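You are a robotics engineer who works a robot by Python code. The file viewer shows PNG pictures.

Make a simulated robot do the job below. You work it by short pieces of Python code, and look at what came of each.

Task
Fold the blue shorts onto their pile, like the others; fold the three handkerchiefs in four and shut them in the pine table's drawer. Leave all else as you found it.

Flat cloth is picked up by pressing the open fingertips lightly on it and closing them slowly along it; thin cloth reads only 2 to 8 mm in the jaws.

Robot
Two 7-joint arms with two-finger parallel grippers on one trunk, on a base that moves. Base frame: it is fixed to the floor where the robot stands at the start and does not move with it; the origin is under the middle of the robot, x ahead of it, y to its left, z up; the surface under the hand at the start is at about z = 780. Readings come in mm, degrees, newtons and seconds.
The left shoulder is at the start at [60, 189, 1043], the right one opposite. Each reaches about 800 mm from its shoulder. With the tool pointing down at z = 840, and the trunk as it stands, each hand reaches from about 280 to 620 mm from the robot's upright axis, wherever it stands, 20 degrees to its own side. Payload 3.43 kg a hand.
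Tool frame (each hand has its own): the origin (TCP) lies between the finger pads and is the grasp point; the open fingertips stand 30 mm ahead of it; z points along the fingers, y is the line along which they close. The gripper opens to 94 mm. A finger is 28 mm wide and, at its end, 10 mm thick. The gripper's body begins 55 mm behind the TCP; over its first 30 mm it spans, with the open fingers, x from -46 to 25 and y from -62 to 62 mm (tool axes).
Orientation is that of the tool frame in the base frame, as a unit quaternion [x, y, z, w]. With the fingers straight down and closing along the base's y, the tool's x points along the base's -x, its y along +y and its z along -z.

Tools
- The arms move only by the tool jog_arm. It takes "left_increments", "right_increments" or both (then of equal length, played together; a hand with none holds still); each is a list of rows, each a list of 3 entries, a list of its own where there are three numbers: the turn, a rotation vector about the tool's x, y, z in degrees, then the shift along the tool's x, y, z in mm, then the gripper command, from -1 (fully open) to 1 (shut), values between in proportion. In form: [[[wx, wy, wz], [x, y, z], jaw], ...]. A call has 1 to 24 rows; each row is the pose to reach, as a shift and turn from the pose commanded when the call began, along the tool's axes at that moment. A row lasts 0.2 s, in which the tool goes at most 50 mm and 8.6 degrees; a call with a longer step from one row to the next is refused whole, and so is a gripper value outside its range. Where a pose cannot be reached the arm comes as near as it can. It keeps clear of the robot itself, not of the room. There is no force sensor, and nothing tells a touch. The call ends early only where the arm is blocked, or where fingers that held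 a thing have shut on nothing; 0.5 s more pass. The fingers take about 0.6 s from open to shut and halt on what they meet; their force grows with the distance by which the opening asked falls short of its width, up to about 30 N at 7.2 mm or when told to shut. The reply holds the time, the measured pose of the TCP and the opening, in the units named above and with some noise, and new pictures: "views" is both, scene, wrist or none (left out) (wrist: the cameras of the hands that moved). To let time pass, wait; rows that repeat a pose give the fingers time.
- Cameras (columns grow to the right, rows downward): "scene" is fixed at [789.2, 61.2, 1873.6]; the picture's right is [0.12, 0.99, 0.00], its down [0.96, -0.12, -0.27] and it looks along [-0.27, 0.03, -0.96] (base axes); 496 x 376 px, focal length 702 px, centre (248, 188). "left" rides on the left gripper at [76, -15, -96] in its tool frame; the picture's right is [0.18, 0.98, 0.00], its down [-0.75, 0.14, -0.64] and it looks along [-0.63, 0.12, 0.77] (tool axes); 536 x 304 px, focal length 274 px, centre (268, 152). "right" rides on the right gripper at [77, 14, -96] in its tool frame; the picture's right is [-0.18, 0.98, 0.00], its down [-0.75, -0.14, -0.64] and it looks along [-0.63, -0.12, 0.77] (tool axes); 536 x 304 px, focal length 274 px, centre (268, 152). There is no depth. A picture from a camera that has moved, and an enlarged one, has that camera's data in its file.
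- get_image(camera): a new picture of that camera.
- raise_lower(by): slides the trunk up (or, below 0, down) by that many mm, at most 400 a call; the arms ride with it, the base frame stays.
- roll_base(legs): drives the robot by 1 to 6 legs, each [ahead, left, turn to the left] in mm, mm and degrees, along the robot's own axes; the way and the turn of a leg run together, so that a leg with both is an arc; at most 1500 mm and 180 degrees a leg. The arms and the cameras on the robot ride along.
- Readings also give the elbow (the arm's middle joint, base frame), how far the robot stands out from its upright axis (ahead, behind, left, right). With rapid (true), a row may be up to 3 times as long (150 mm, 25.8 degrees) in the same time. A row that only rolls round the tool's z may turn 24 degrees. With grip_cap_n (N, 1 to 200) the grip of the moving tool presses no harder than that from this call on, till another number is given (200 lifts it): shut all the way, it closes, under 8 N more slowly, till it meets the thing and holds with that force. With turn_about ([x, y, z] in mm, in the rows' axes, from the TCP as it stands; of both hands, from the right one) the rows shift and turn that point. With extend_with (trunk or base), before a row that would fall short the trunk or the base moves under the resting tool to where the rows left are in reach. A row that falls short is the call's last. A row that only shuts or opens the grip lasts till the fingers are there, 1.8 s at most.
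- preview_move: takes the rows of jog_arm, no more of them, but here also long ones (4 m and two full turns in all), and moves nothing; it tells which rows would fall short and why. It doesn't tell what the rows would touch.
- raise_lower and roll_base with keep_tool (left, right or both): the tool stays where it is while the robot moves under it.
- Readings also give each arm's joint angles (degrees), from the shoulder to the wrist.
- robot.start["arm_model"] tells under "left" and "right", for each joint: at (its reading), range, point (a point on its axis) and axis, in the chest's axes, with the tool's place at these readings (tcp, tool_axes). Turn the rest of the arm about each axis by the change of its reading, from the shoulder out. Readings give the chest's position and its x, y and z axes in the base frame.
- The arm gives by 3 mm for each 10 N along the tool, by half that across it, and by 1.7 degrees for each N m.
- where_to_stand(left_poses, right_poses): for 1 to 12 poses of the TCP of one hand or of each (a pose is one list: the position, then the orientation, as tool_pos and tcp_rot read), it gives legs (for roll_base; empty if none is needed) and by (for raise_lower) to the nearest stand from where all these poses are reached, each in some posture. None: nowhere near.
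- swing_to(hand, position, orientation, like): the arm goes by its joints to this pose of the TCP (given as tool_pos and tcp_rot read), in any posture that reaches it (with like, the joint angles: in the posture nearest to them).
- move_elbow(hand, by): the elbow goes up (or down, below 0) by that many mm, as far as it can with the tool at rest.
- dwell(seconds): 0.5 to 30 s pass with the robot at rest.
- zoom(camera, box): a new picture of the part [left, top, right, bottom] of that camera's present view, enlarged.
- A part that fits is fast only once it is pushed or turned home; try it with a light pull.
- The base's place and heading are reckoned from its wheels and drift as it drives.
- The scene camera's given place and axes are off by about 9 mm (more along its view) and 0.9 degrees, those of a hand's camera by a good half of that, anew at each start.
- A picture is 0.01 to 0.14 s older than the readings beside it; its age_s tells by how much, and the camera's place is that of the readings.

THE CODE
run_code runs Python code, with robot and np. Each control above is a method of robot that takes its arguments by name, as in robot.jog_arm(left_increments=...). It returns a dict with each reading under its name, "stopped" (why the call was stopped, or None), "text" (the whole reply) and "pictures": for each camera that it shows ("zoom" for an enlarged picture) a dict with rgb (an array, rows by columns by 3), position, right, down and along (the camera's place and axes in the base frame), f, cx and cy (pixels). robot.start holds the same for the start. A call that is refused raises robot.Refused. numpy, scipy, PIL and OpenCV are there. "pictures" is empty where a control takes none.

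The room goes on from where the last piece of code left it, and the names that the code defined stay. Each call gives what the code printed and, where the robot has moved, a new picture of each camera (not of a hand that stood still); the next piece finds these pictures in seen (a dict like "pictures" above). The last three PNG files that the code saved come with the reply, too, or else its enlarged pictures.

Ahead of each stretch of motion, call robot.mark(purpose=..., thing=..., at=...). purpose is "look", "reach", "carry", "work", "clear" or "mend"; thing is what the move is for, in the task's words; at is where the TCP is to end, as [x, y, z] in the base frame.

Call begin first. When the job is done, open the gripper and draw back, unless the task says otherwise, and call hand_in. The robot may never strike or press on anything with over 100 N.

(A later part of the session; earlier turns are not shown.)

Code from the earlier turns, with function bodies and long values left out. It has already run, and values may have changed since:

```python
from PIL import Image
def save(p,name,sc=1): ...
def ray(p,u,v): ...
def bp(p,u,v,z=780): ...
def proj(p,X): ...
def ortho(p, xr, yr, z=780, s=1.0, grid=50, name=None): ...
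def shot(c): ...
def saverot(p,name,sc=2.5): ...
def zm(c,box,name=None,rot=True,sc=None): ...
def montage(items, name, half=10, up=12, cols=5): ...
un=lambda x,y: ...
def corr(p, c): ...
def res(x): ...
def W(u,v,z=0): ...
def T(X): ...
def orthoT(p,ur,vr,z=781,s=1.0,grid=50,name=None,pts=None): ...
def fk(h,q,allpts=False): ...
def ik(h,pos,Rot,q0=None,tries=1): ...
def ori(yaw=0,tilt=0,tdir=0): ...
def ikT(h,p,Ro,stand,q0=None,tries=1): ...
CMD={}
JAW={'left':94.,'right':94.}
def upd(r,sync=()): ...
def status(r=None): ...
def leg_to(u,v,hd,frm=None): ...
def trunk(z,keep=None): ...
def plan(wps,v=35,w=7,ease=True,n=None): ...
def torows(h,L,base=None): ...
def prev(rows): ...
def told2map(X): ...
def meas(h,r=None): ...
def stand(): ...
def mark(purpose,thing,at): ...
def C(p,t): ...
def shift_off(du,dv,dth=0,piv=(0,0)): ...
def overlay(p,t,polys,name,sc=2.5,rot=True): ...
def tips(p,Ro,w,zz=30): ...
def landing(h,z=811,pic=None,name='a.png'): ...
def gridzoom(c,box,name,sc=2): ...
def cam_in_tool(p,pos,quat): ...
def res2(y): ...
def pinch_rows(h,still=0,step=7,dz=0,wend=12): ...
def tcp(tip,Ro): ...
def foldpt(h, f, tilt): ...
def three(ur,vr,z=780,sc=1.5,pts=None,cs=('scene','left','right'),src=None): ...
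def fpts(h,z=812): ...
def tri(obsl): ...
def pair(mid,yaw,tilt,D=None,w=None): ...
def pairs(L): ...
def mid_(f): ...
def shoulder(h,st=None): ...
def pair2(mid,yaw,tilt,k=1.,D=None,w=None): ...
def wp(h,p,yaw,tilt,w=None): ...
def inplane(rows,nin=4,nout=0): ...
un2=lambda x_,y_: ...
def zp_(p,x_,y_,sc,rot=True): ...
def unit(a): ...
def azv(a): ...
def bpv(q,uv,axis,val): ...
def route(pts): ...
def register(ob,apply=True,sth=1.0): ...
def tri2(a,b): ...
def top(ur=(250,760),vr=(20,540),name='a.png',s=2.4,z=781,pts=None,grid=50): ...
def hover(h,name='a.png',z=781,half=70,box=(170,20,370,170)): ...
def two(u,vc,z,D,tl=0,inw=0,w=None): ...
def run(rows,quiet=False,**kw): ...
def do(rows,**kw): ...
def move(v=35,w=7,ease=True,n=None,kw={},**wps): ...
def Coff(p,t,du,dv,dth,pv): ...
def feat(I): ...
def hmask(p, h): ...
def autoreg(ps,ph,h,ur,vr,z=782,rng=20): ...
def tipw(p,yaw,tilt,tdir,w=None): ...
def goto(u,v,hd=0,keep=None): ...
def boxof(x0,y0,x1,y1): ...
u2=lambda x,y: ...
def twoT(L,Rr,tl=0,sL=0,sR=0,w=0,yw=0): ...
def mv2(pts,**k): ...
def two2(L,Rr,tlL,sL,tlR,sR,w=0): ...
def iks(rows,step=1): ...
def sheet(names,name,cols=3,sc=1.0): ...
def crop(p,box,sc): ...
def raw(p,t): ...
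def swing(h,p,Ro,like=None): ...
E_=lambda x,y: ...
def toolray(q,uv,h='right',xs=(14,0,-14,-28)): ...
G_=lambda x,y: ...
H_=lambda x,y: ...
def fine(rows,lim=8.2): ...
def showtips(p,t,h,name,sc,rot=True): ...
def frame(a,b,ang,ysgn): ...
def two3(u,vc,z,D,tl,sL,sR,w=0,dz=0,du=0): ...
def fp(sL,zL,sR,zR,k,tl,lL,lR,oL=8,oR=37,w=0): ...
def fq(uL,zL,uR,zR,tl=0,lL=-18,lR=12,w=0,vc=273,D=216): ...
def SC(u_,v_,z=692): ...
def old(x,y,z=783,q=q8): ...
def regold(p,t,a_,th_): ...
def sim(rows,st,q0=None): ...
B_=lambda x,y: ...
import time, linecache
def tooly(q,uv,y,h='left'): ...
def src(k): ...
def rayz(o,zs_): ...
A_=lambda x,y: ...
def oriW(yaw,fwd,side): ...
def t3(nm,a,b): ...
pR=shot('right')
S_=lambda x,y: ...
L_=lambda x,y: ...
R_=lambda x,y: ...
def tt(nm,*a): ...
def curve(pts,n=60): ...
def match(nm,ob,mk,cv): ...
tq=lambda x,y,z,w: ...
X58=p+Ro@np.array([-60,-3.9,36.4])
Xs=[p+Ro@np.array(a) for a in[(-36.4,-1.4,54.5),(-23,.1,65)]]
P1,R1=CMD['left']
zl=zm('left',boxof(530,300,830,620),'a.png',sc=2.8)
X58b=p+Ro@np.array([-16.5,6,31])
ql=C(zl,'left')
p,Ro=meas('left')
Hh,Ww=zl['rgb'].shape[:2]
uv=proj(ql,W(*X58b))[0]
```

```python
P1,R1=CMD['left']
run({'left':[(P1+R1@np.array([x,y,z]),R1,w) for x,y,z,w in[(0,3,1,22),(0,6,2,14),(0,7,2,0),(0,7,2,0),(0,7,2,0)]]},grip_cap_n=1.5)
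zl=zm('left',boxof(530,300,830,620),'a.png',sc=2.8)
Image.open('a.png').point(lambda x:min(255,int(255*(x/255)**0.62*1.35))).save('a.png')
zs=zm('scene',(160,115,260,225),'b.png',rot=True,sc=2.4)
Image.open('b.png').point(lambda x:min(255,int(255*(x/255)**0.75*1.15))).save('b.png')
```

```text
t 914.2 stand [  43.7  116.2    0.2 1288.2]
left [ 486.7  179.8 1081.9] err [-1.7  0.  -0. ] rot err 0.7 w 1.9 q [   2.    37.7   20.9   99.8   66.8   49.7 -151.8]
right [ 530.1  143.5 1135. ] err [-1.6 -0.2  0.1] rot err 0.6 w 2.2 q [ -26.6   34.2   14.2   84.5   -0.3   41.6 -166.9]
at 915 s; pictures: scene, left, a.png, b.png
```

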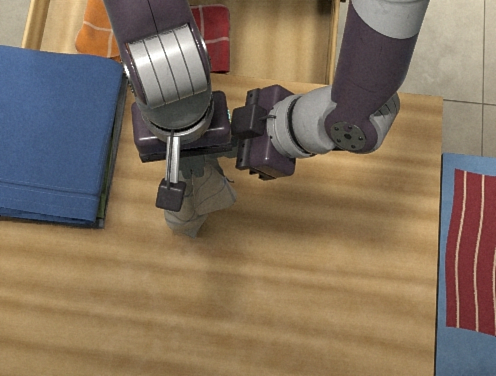

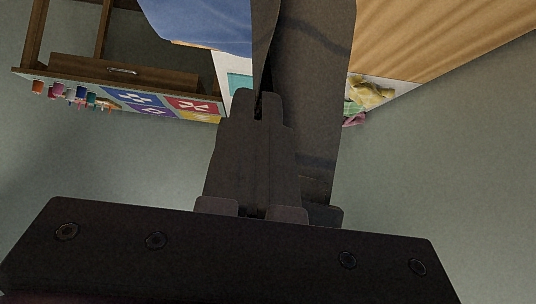

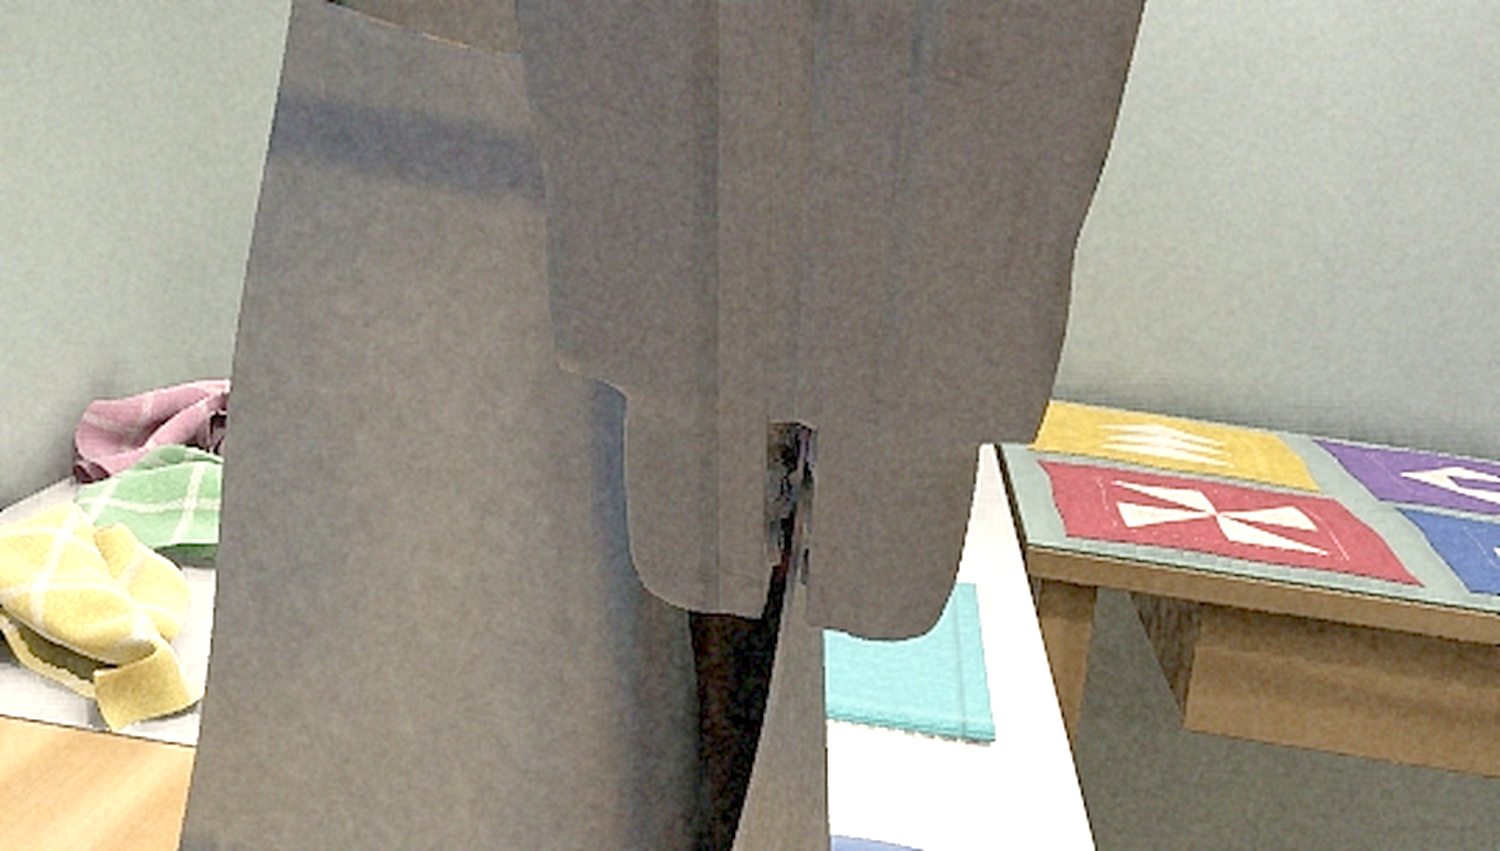

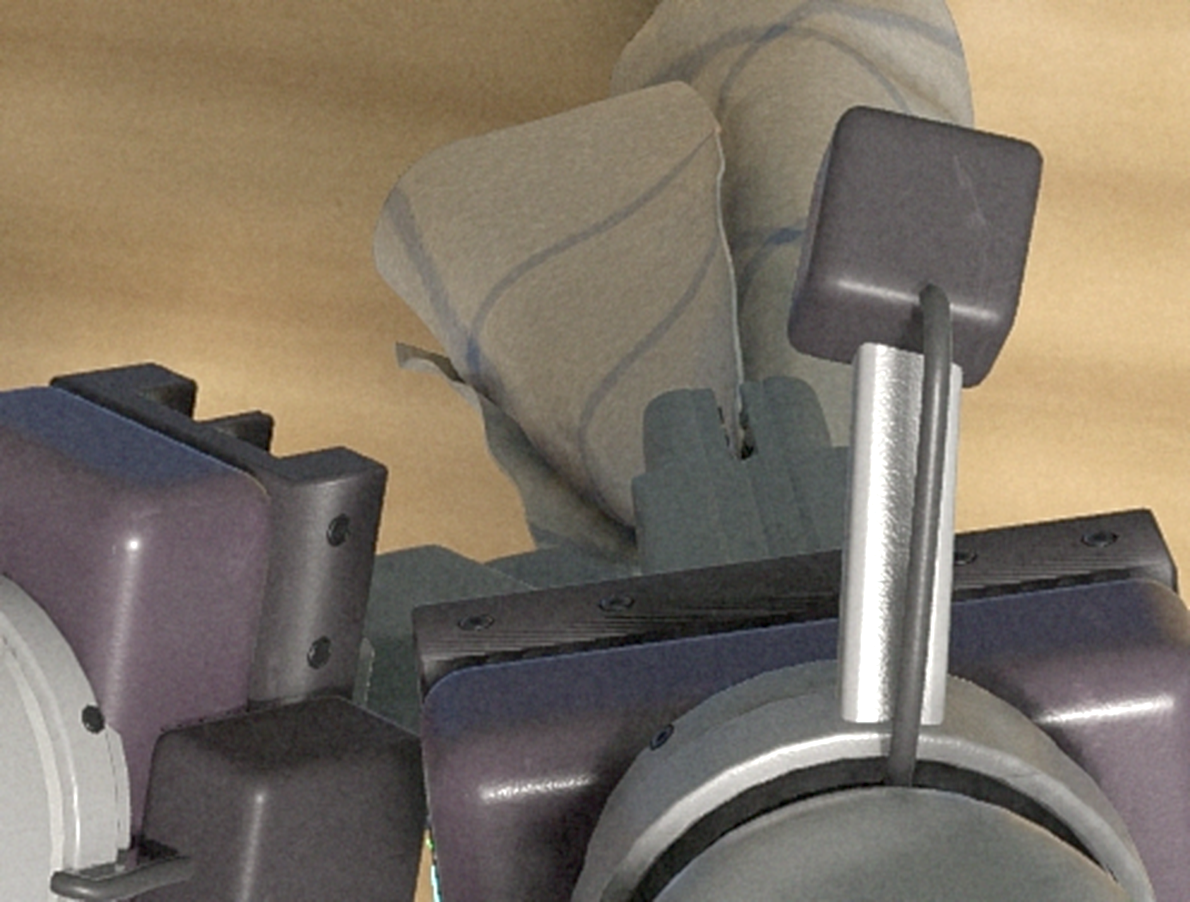

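```python
pl,Rl=CMD['left'];tl0=pl+30*Rl[:,2];print(tl0)
wr=[tipw((513,138,1115),150,3,29,0),tipw((496,128,1125),108,0,0,0),tipw((494,114,1150),92,0,0,0)]
wl=[(pl,Rl,0),(pl+[1,0,-3],Rl,0),tipw((491,163,1020),-91,42,-91,0)]
rows=plan({'left':wl,'right':wr},[12,12,7],7.5)
def gap(a,b): return float(np.linalg.norm((a[0]+a[1]@np.array([-14,0,8]))-(b[0]+b[1]@np.array([-14,0,30]))))
print([round(gap(a,b)) for a,b in zip(rows['left'],rows['right'])]);iks(rows,5)
mark('work','white handkerchief, second corner',(490,185,975));do(rows)
zl=zm('left',boxof(500,260,860,700),'a.png',sc=2.8)
Image.open('a.png').point(lambda x:min(255,int(255*(x/255)**0.62*1.35))).save('a.png')
zs=zm('scene',(120,110,260,240),'b.png',rot=True,sc=2.4)
Image.open('b.png').point(lambda x:min(255,int(255*(x/255)**0.75*1.15))).save('b.png')
pR=shot('right');saverot(pR,'c.png',2)
```

```text
[ 487.6  158.6 1060.7]
[42, 40, 38, 37, 37, 37, 37, 38, 39, 40, 43, 46, 50, 57, 67, 80, 94, 106, 111]
left [   3.   39.   20.   98.   65.   51. -151.] 0.0
left [   3.   39.   20.   98.   65.   51. -151.] 0.0
left [   3.   40.   20.   98.   65.   51. -151.] 0.0
left [   2.   41.   21.   97.   66.   48. -152.] 0.0
left [   2.   44.   22.   95.   67.   46. -153.] 0.0
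right [ -27.   36.   14.   83.    0.   43. -164.] 0.0
right [ -27.   33.   14.   86.    0.   44. -127.] 0.0
right [-27.  31.  14.  88.  -0.  47. -92.] 0.0
right [-26.  28.  13.  89.  -0.  49. -72.] 0.0
right [-25.  27.  13.  90.  -0.  51. -66.] 0.0
19 rows: every row is in reach
!! stopped in row 18 (right hand): the held thing left the tool; the commanded pose is now the measured one t: 918.8
left_tool_pos: [490.3, 131.3, 1048.8]
left_tcp_rot: [0.713, 0.601, -0.273, 0.236]
left_grip_width: 1.9
left_joint angles: [1.5, 41.3, 22.7, 97.0, 68.7, 46.1, -154.1]
left_elbow: [390.0, 281.9, 1446.1]
right_tool_pos: [482.5, 66.2, 1175.6]
right_tcp_rot: [-0.676, 0.737, -0.004, 0.001]
right_grip_width: 0.7
right_joint angles: [-25.8, 25.5, 14.4, 90.7, -0.4, 49.0, -67.6]
right_elbow: [260.9
t 918.8 stand [  43.7  116.2    0.2 1288.2]
left [ 489.9  182.2 1048.8] err [-1.5 -0.9  6.5] rot err 0.6 w 1.9 q [   1.5   41.3   22.7   97.    68.7   46.1 -154.1]
right [ 492.   116.7 1175.6] err [-2.   2.7 -4.4] rot err 1.8 w 0.7 q [-25.8  25.5  14.4  90.7  -0.4  49.  -67.6]
Traceback (most recent call last):
  File "code370", line 7, in <module>
    mark('work','white handkerchief, second corner',(490,185,975));do(rows)
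                                                                   ~~^^^^^^
  File "code87", line 19, in do
    return run(rows,**kw)
  File "code87", line 13, in run
    raise Exception('move ended short')
Exception: move ended short
at 919 s; pictures: scene, right, left
```

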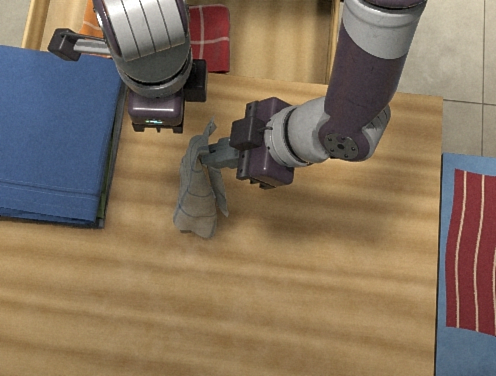

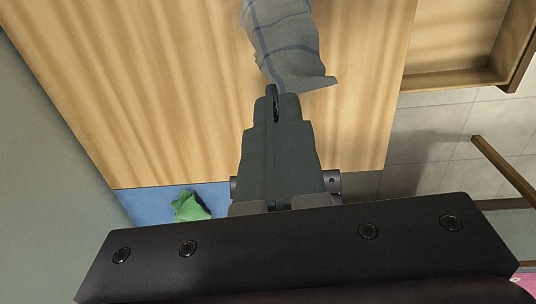

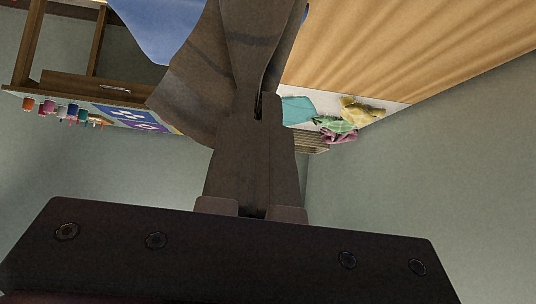

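```python
upd({},('left','right'));JAW['left']=0;JAW['right']=0
pL=shot('left');saverot(pL,'a.png',2.5);Image.open('a.png').point(lambda x:min(255,int(255*(x/255)**0.65*1.3))).save('a.png')
zs=zm('scene',(150,110,270,250),'b.png',rot=True,sc=2.4)
Image.open('b.png').point(lambda x:min(255,int(255*(x/255)**0.75*1.15))).save('b.png')
zr=zm('right',(210,0,360,130),'c.png',sc=2.6)
```

```text
at 920 s; pictures: a.png, b.png, c.png
```

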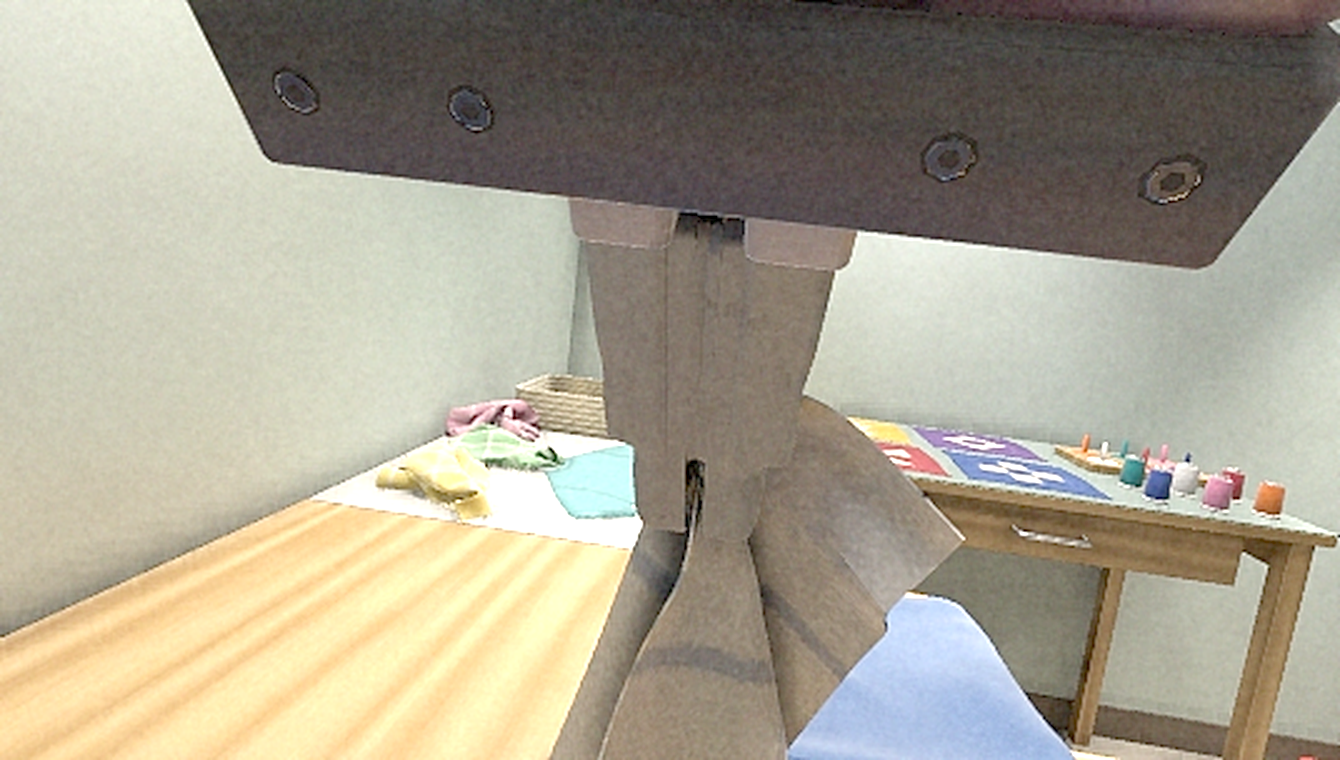

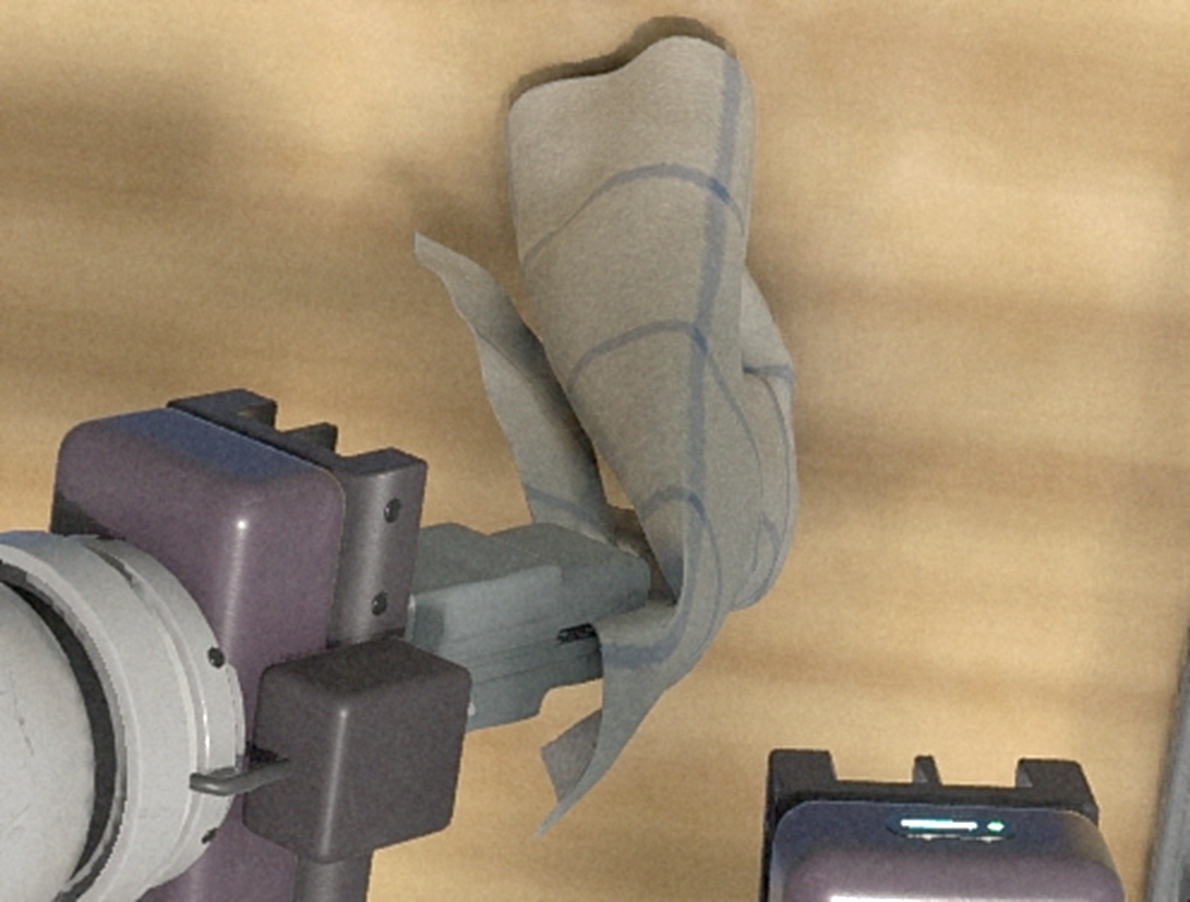

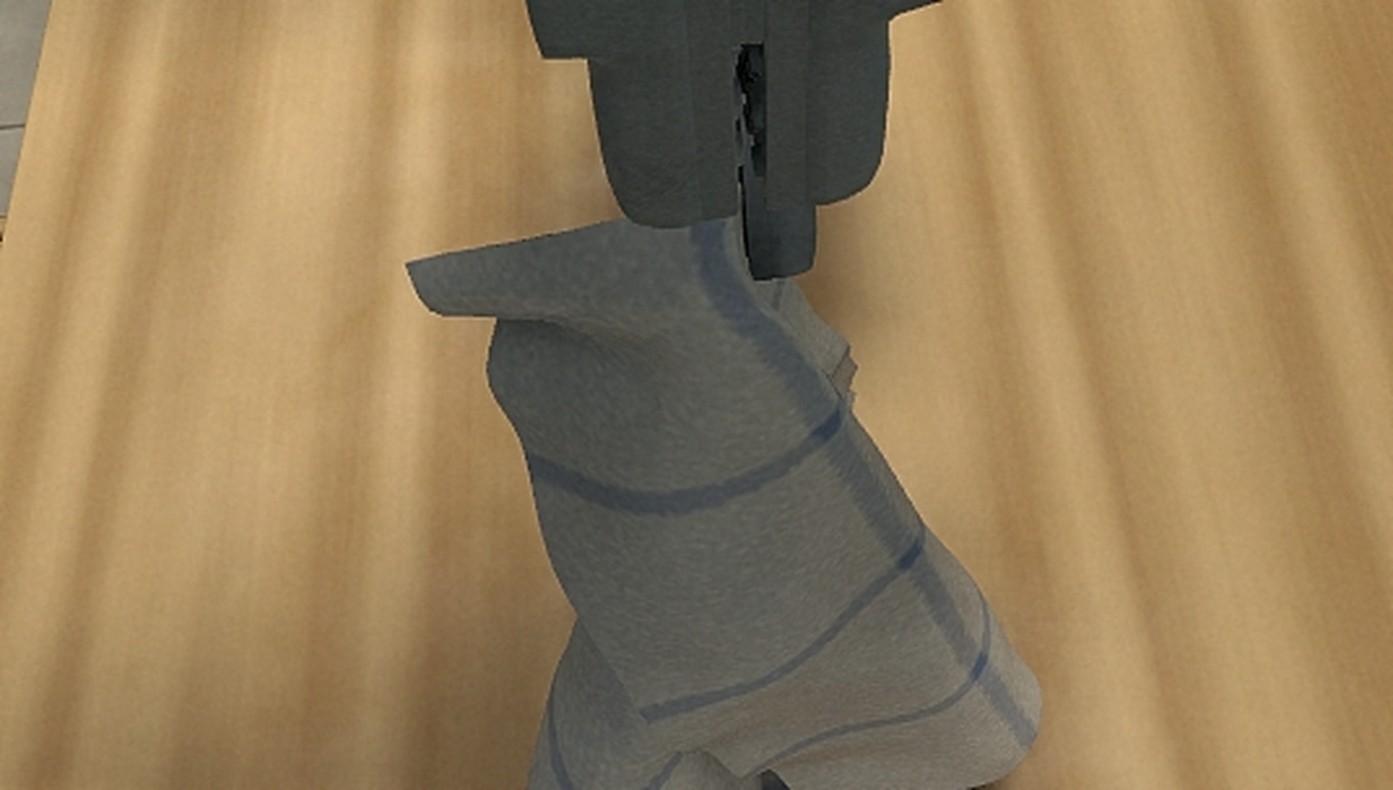

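```python
zs=zm('scene',(180,110,245,175),'b.png',rot=True,sc=2.4)
Image.open('b.png').point(lambda x:min(255,int(255*(x/255)**0.75*1.15))).save('b.png')
zl=zm('left',boxof(680,370,1000,760),'a.png',sc=2.8)
Image.open('a.png').point(lambda x:min(255,int(255*(x/255)**0.62*1.35))).save('a.png')
zr=zm('right',(245,30,345,115),'c.png',sc=2.6)
Image.open('c.png').point(lambda x:min(255,int(255*(x/255)**0.75*1.15))).save('c.png')
```

```text
at 920 s; pictures: b.png, a.png, c.png
```

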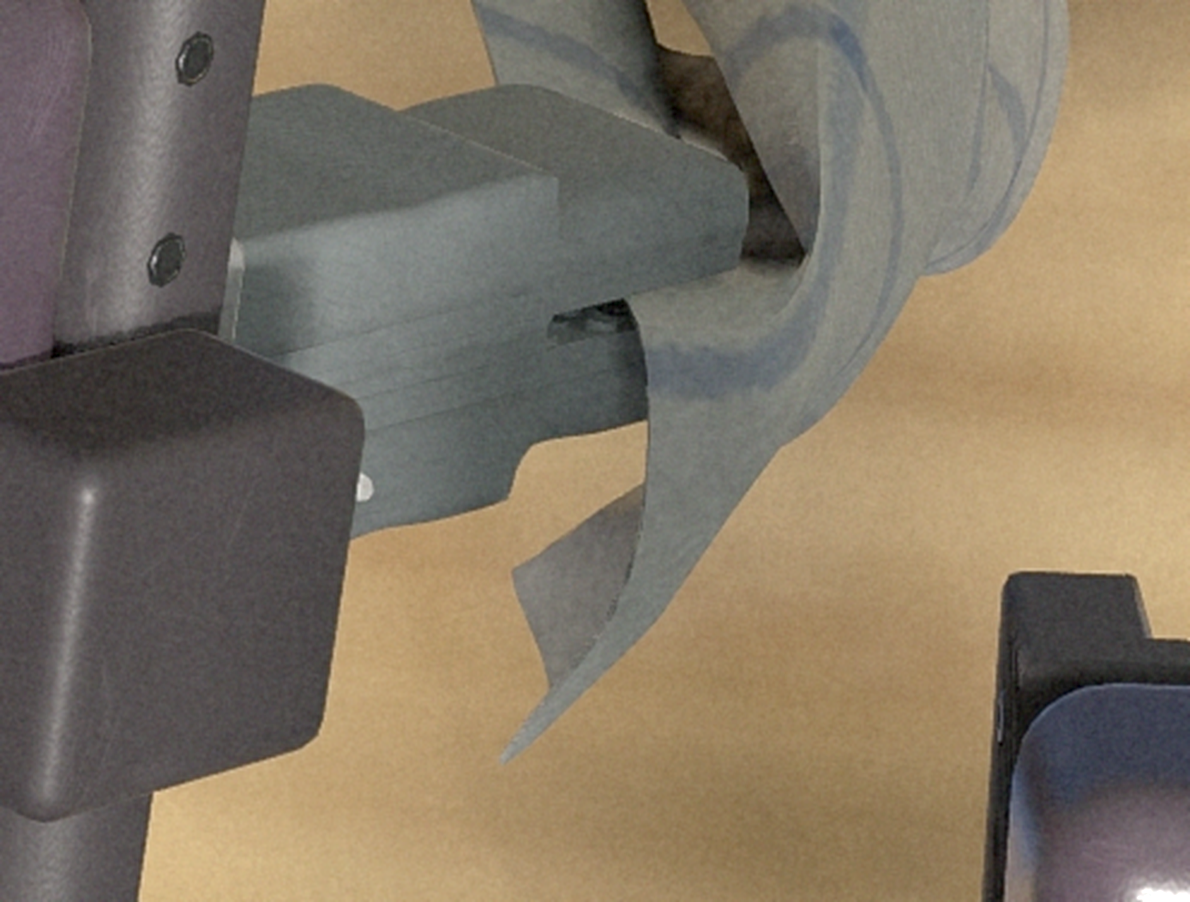

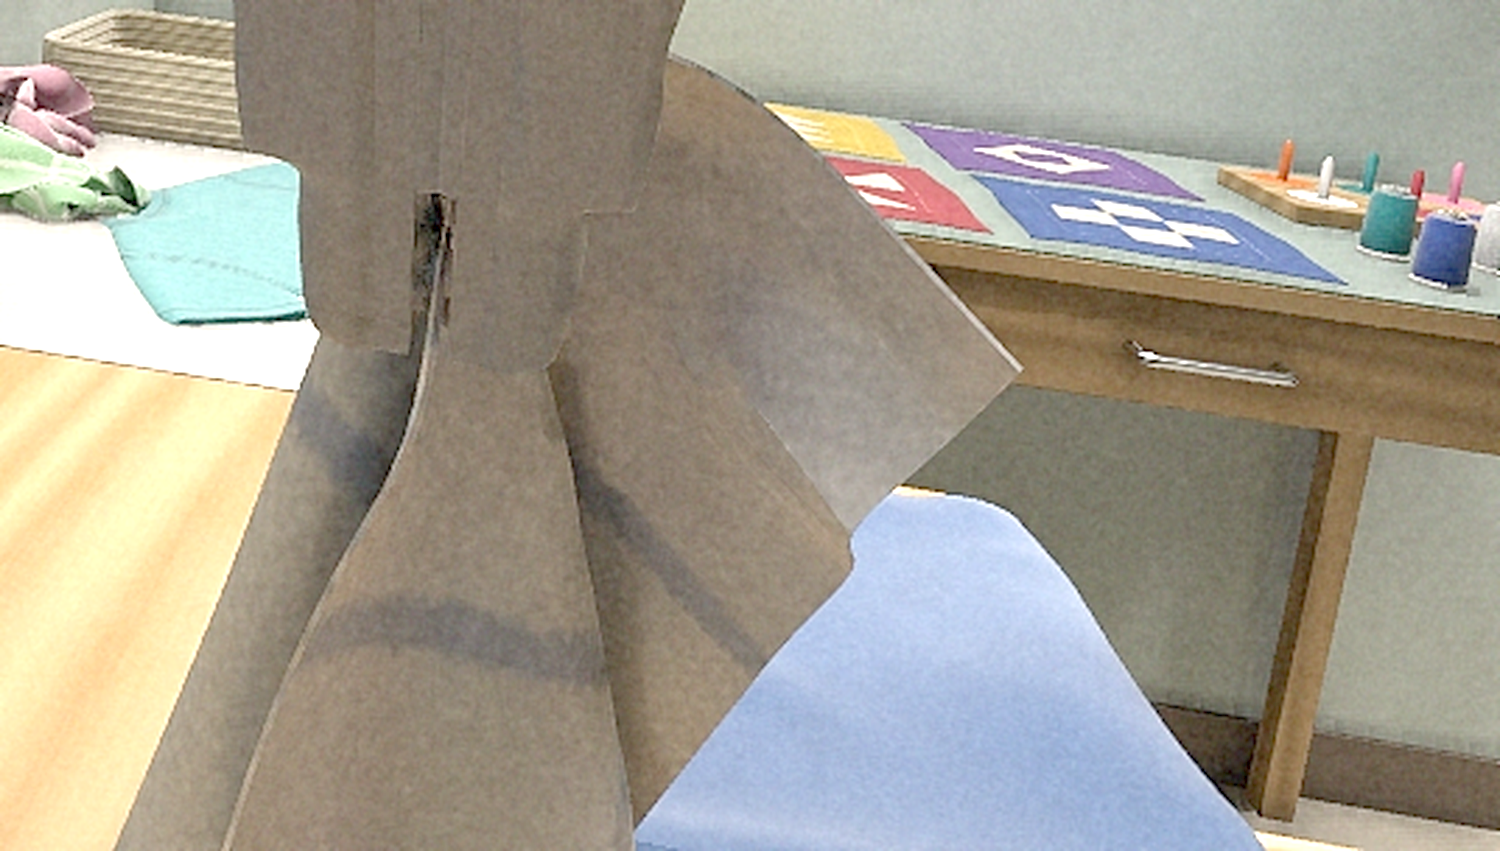

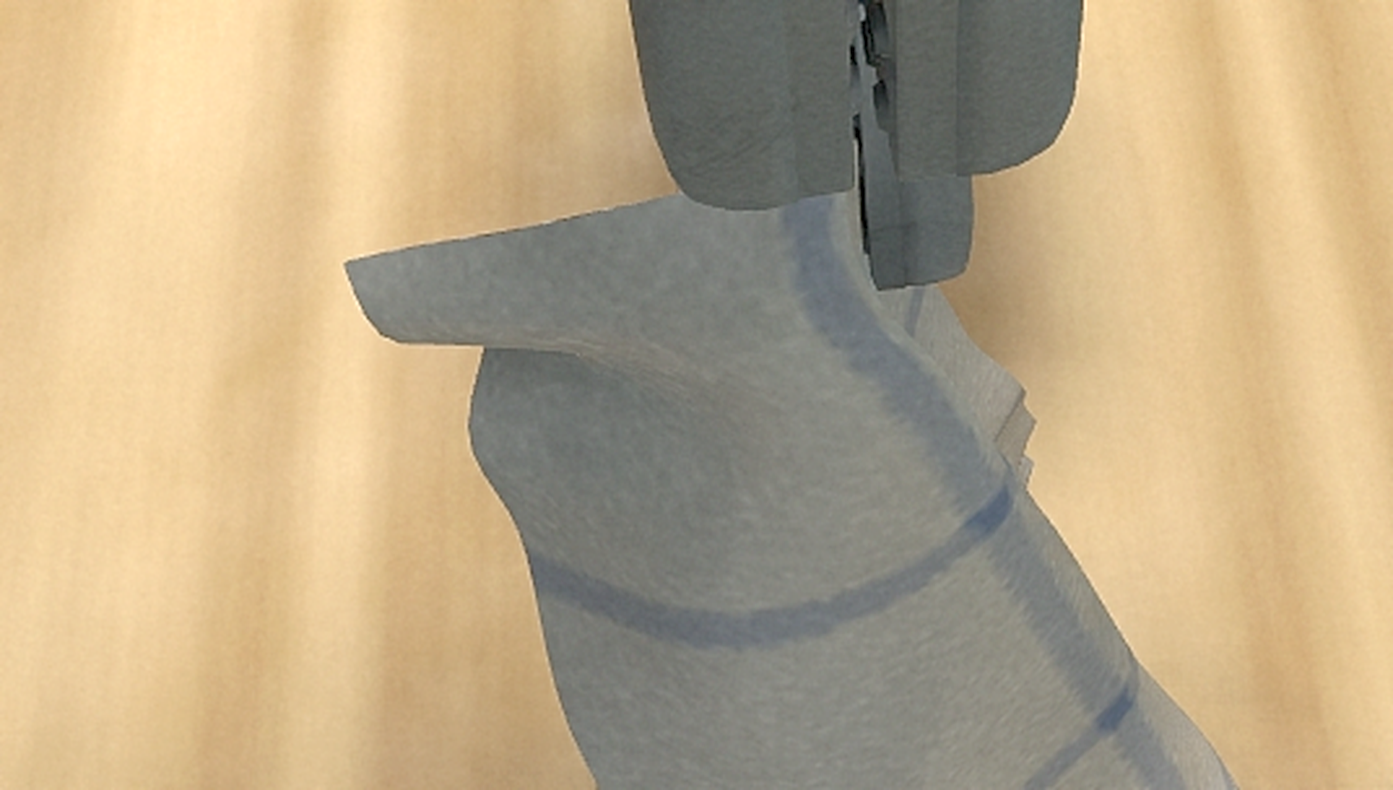

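```python
qs=C(zs,'scene');ql=C(zl,'left');qr=C(zr,'right')
p,Ro=meas('left')
KA=tt('KA',S_(501,764),L_(1023,370));tt('KA r',R_(346,263),L_(1023,370));tt('KA sr',R_(346,263),S_(501,764))
tt('side30',R_(400,342),L_(853,530));tt('side line',R_(530,568),L_(765,668))
hemS=curve([(501,764),(550,692),(605,628),(632,570),(647,470),(648,370),(630,300)],300)
for a in[(930,262),(850,178),(770,105),(670,55)]:match('top hem',L_(*a),S_,hemS)
tt('cross',S_(850,45),R_(995,510))
```

```text
KA [ 436.9  168.1 1025.3] [[-1.0, 3.0], [-3.0, 0.0]] tool [  4.5 -52.9  27.1]
KA r [ 438.3  163.2 1023.1] [[9.0, 2.0], [10.0, -1.0]] tool [  2.4 -51.4  32. ]
KA sr [ 436.4  166.8 1016.9] [[11.0, 4.0], [-5.0, 13.0]] tool [  9.2 -53.5  34.2]
side30 [ 445.8  160.6 1004.8] [[-8.0, -1.0], [-9.0, -0.0]] tool [ 12.9 -44.1  47.3]
side line [452.8 143.8 979.7] [[7.0, 1.0], [7.0, 1.0]] tool [ 17.5 -37.1  77.1]
top hem [ 446.4  165.4 1033.1] [548. 695.] 0.0 tool [ -2.6 -43.3  23.1]
top hem [ 454.1  162.5 1039.3] [591. 644.] 0.0 tool [ -8.7 -35.6  20.4]
top hem [ 462.   160.7 1044.9] [625. 586.] 0.0 tool [-13.7 -27.5  17.5]
top hem [ 472.   160.4 1048.3] [643. 497.] 0.0 tool [-16.1 -17.6  15.1]
cross [505.2 140.2 998.5] [[-11.0, 12.0], [11.0, 7.0]] tool [ 3.  15.5 65.4]
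at 920 s; pictures: none, as the robot has not moved
```

```python
oB=ori(95,44,95)
wl=[tipw((492,185,1065),-115,28,-91,0),tipw((494,200,1100),-150,10,-91,0),tipw((495,205,1112),-182,0,0,0)]
wr=[tipw((497,62,1130),93,10,93,20),tipw((505,40,1060),94,28,94,34),tipw((512,55,990),95,44,95,38)]
rows=plan({'left':wl,'right':wr},[16,18,18],6.5);iks(rows,4)
mark('mend','white handkerchief, far corner',(520,150,975));do(rows,grip_cap_n=200)
robot.dwell(seconds=3.5)
for i in range(2): shot('right');time.sleep(.5)
pR=shot('right');saverot(pR,'a.png',2.5)
zs=zm('scene',(160,140,290,280),'b.png',rot=True,sc=2.4)
Image.open('b.png').point(lambda x:min(255,int(255*(x/255)**0.75*1.15))).save('b.png')
pL=shot('left');saverot(pL,'c.png',2)
```

```text
left [   2.   41.   22.   97.   65.   46. -154.] 0.0
left [  -2.   33.   18.  100.   47.   39. -155.] 0.0
left [  -7.   29.   14.  101.   26.   38. -154.] 0.0
left [ -11.   28.   13.  100.   10.   39. -159.] 0.0
left [ -14.   28.   12.  100.    0.   41. -168.] 0.0
right [-24.  26.  15.  91.   1.  49. -70.] 0.0
right [-13.  23.  18.  95.  15.  43. -91.] 0.0
right [  -3.   27.   24.   93.   35.   41. -118.] 0.0
right [   2.   37.   30.   85.   51.   46. -139.] 0.0
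right [   5.   48.   31.   77.   60.   53. -149.] 0.0
17 rows: every row is in reach
t 924.9 stand [  43.7  116.2    0.2 1288.2]
left [ 494.4  205.3 1141.9] err [-0.6  0.3 -0.1] rot err 0.3 w 1.9 q [ -15.2   26.1   13.5   99.9   -0.5   40.3 -166.5]
right [ 513.7   34.5 1011.7] err [-0.1  0.3  0.1] rot err 0.2 w 36.6 q [   5.3   46.8   32.1   77.2   59.4   52.5 -149.8]
at 929 s; pictures: scene, right, left, a.png, b.png, c.png
```

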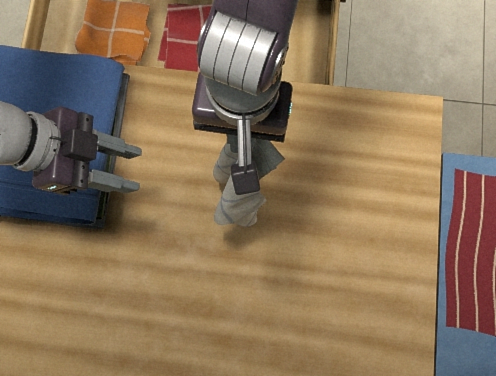

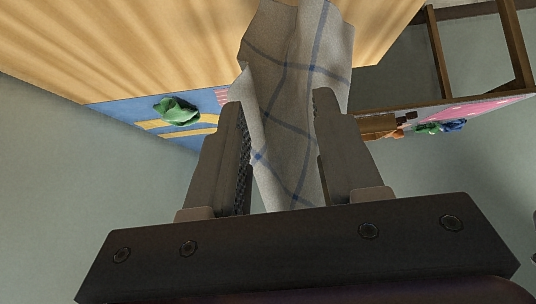

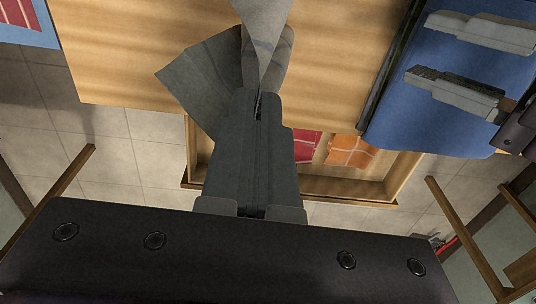

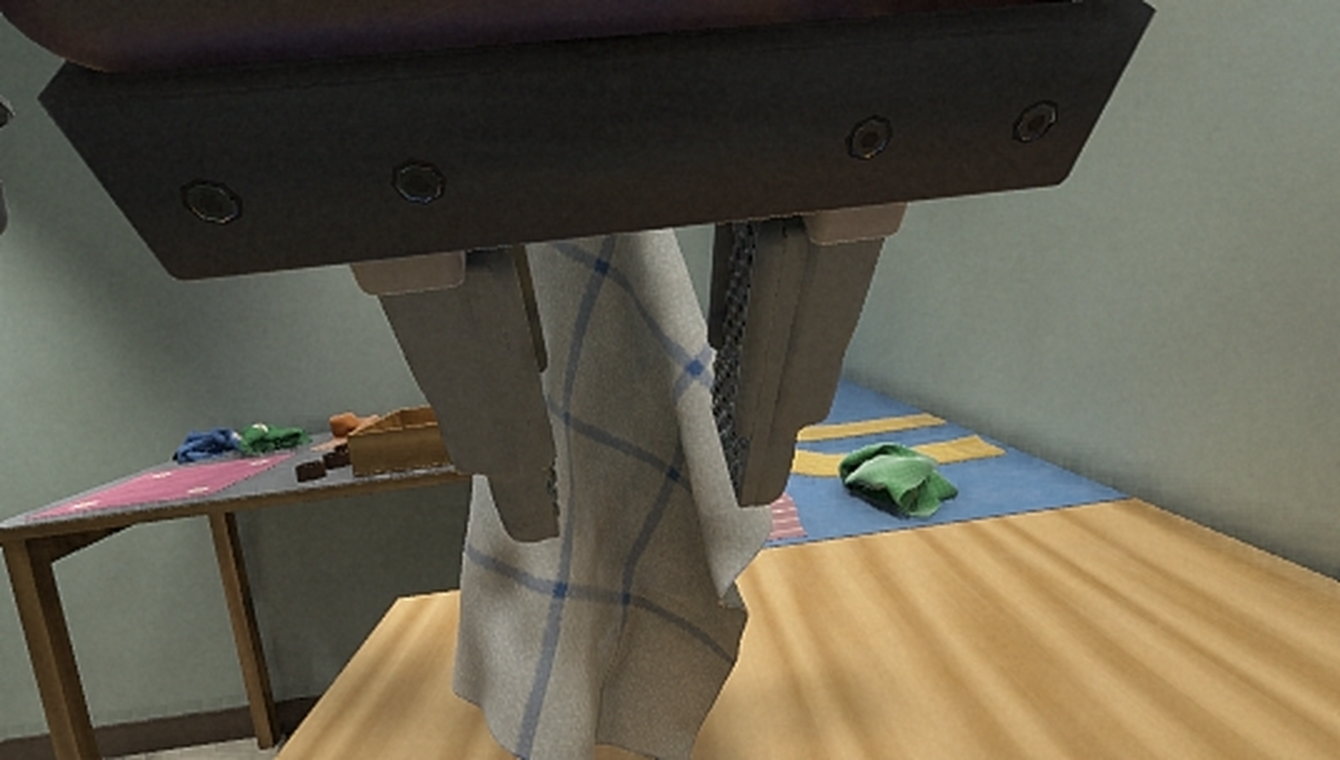

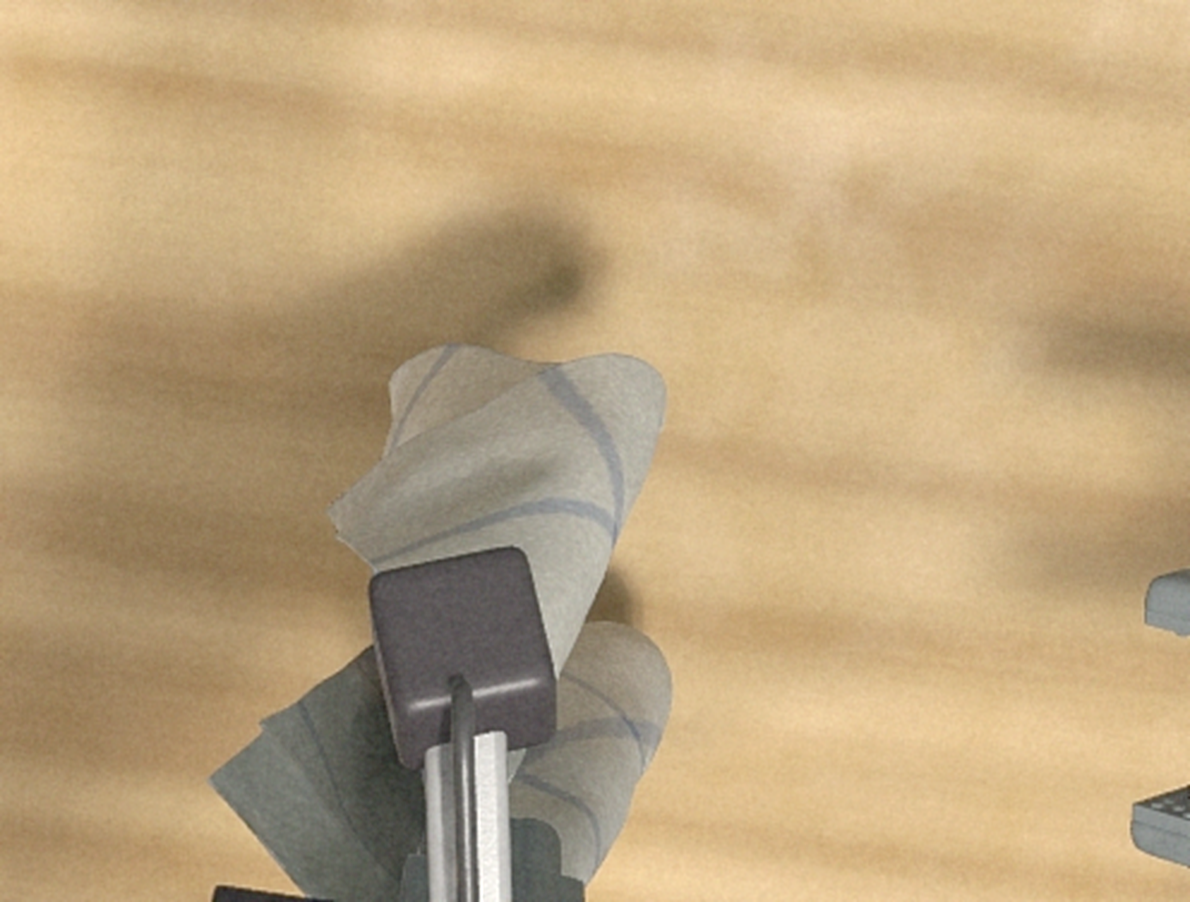

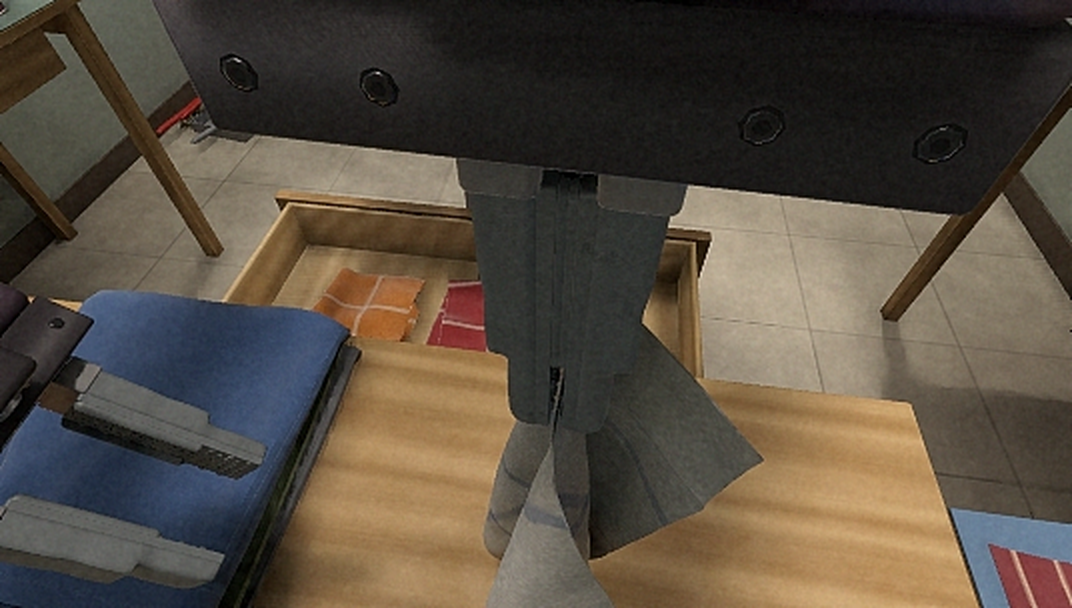

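```python
qs=C(zs,'scene');print(rayz(S_(330,512),(980,950,920)),rayz(S_(375,560),(1040,1010,980)),rayz(S_(548,368),(950,920,890)))
wl=[tipw((520,195,1112),-110,0,0,0),tipw((540,185,1112),-40,0,0,0)]
rows=plan({'left':wl},16,7.5);iks(rows,5)
mark('mend','white handkerchief, far corner',(505,150,975));do(rows)
robot.dwell(seconds=4.5)
for i in range(2): shot('right');time.sleep(.5)
zr=zm('right',boxof(440,210,880,700),'a.png',sc=2.8)
Image.open('a.png').point(lambda x:min(255,int(255*(x/255)**0.75*1.15))).save('a.png')
zs=zm('scene',(140,140,270,270),'b.png',rot=True,sc=2.4)
Image.open('b.png').point(lambda x:min(255,int(255*(x/255)**0.75*1.15))).save('b.png')
pL=shot('left');saverot(pL,'c.png',2)
```

```text
[[525, 241, 980], [518, 241, 950], [510, 241, 920]] [[532, 231, 1040], [524, 231, 1010], [516, 230, 980]] [[554, 198, 950], [548, 197, 920], [541, 196, 890]]
left [ -14.   27.   13.   99.    0.   41. -164.] 0.0
left [ -15.   30.   12.   95.    0.   43. -128.] 0.0
left [-15.  32.  11.  92.   0.  44. -91.] 0.0
left [-15.  34.  10.  90.   0.  46. -55.] 0.0
left [-16.  36.  10.  87.   0.  47. -25.] 0.0
21 rows: every row is in reach
t 933.1 stand [  43.7  116.2    0.2 1288.2]
left [ 539.8  185.1 1142. ] err [-0.2  0.1 -0. ] rot err 0.1 w 1.9 q [-16.1  34.2  11.3  87.2  -0.1  47.1 -24.1]
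right [ 513.6   34.7 1011.8] err [-0.3  0.4  0.2] rot err 0.2 w 36.6 q [   5.3   46.7   32.2   77.2   59.5   52.5 -149.8]
at 938 s; pictures: scene, left, a.png, b.png, c.png
```

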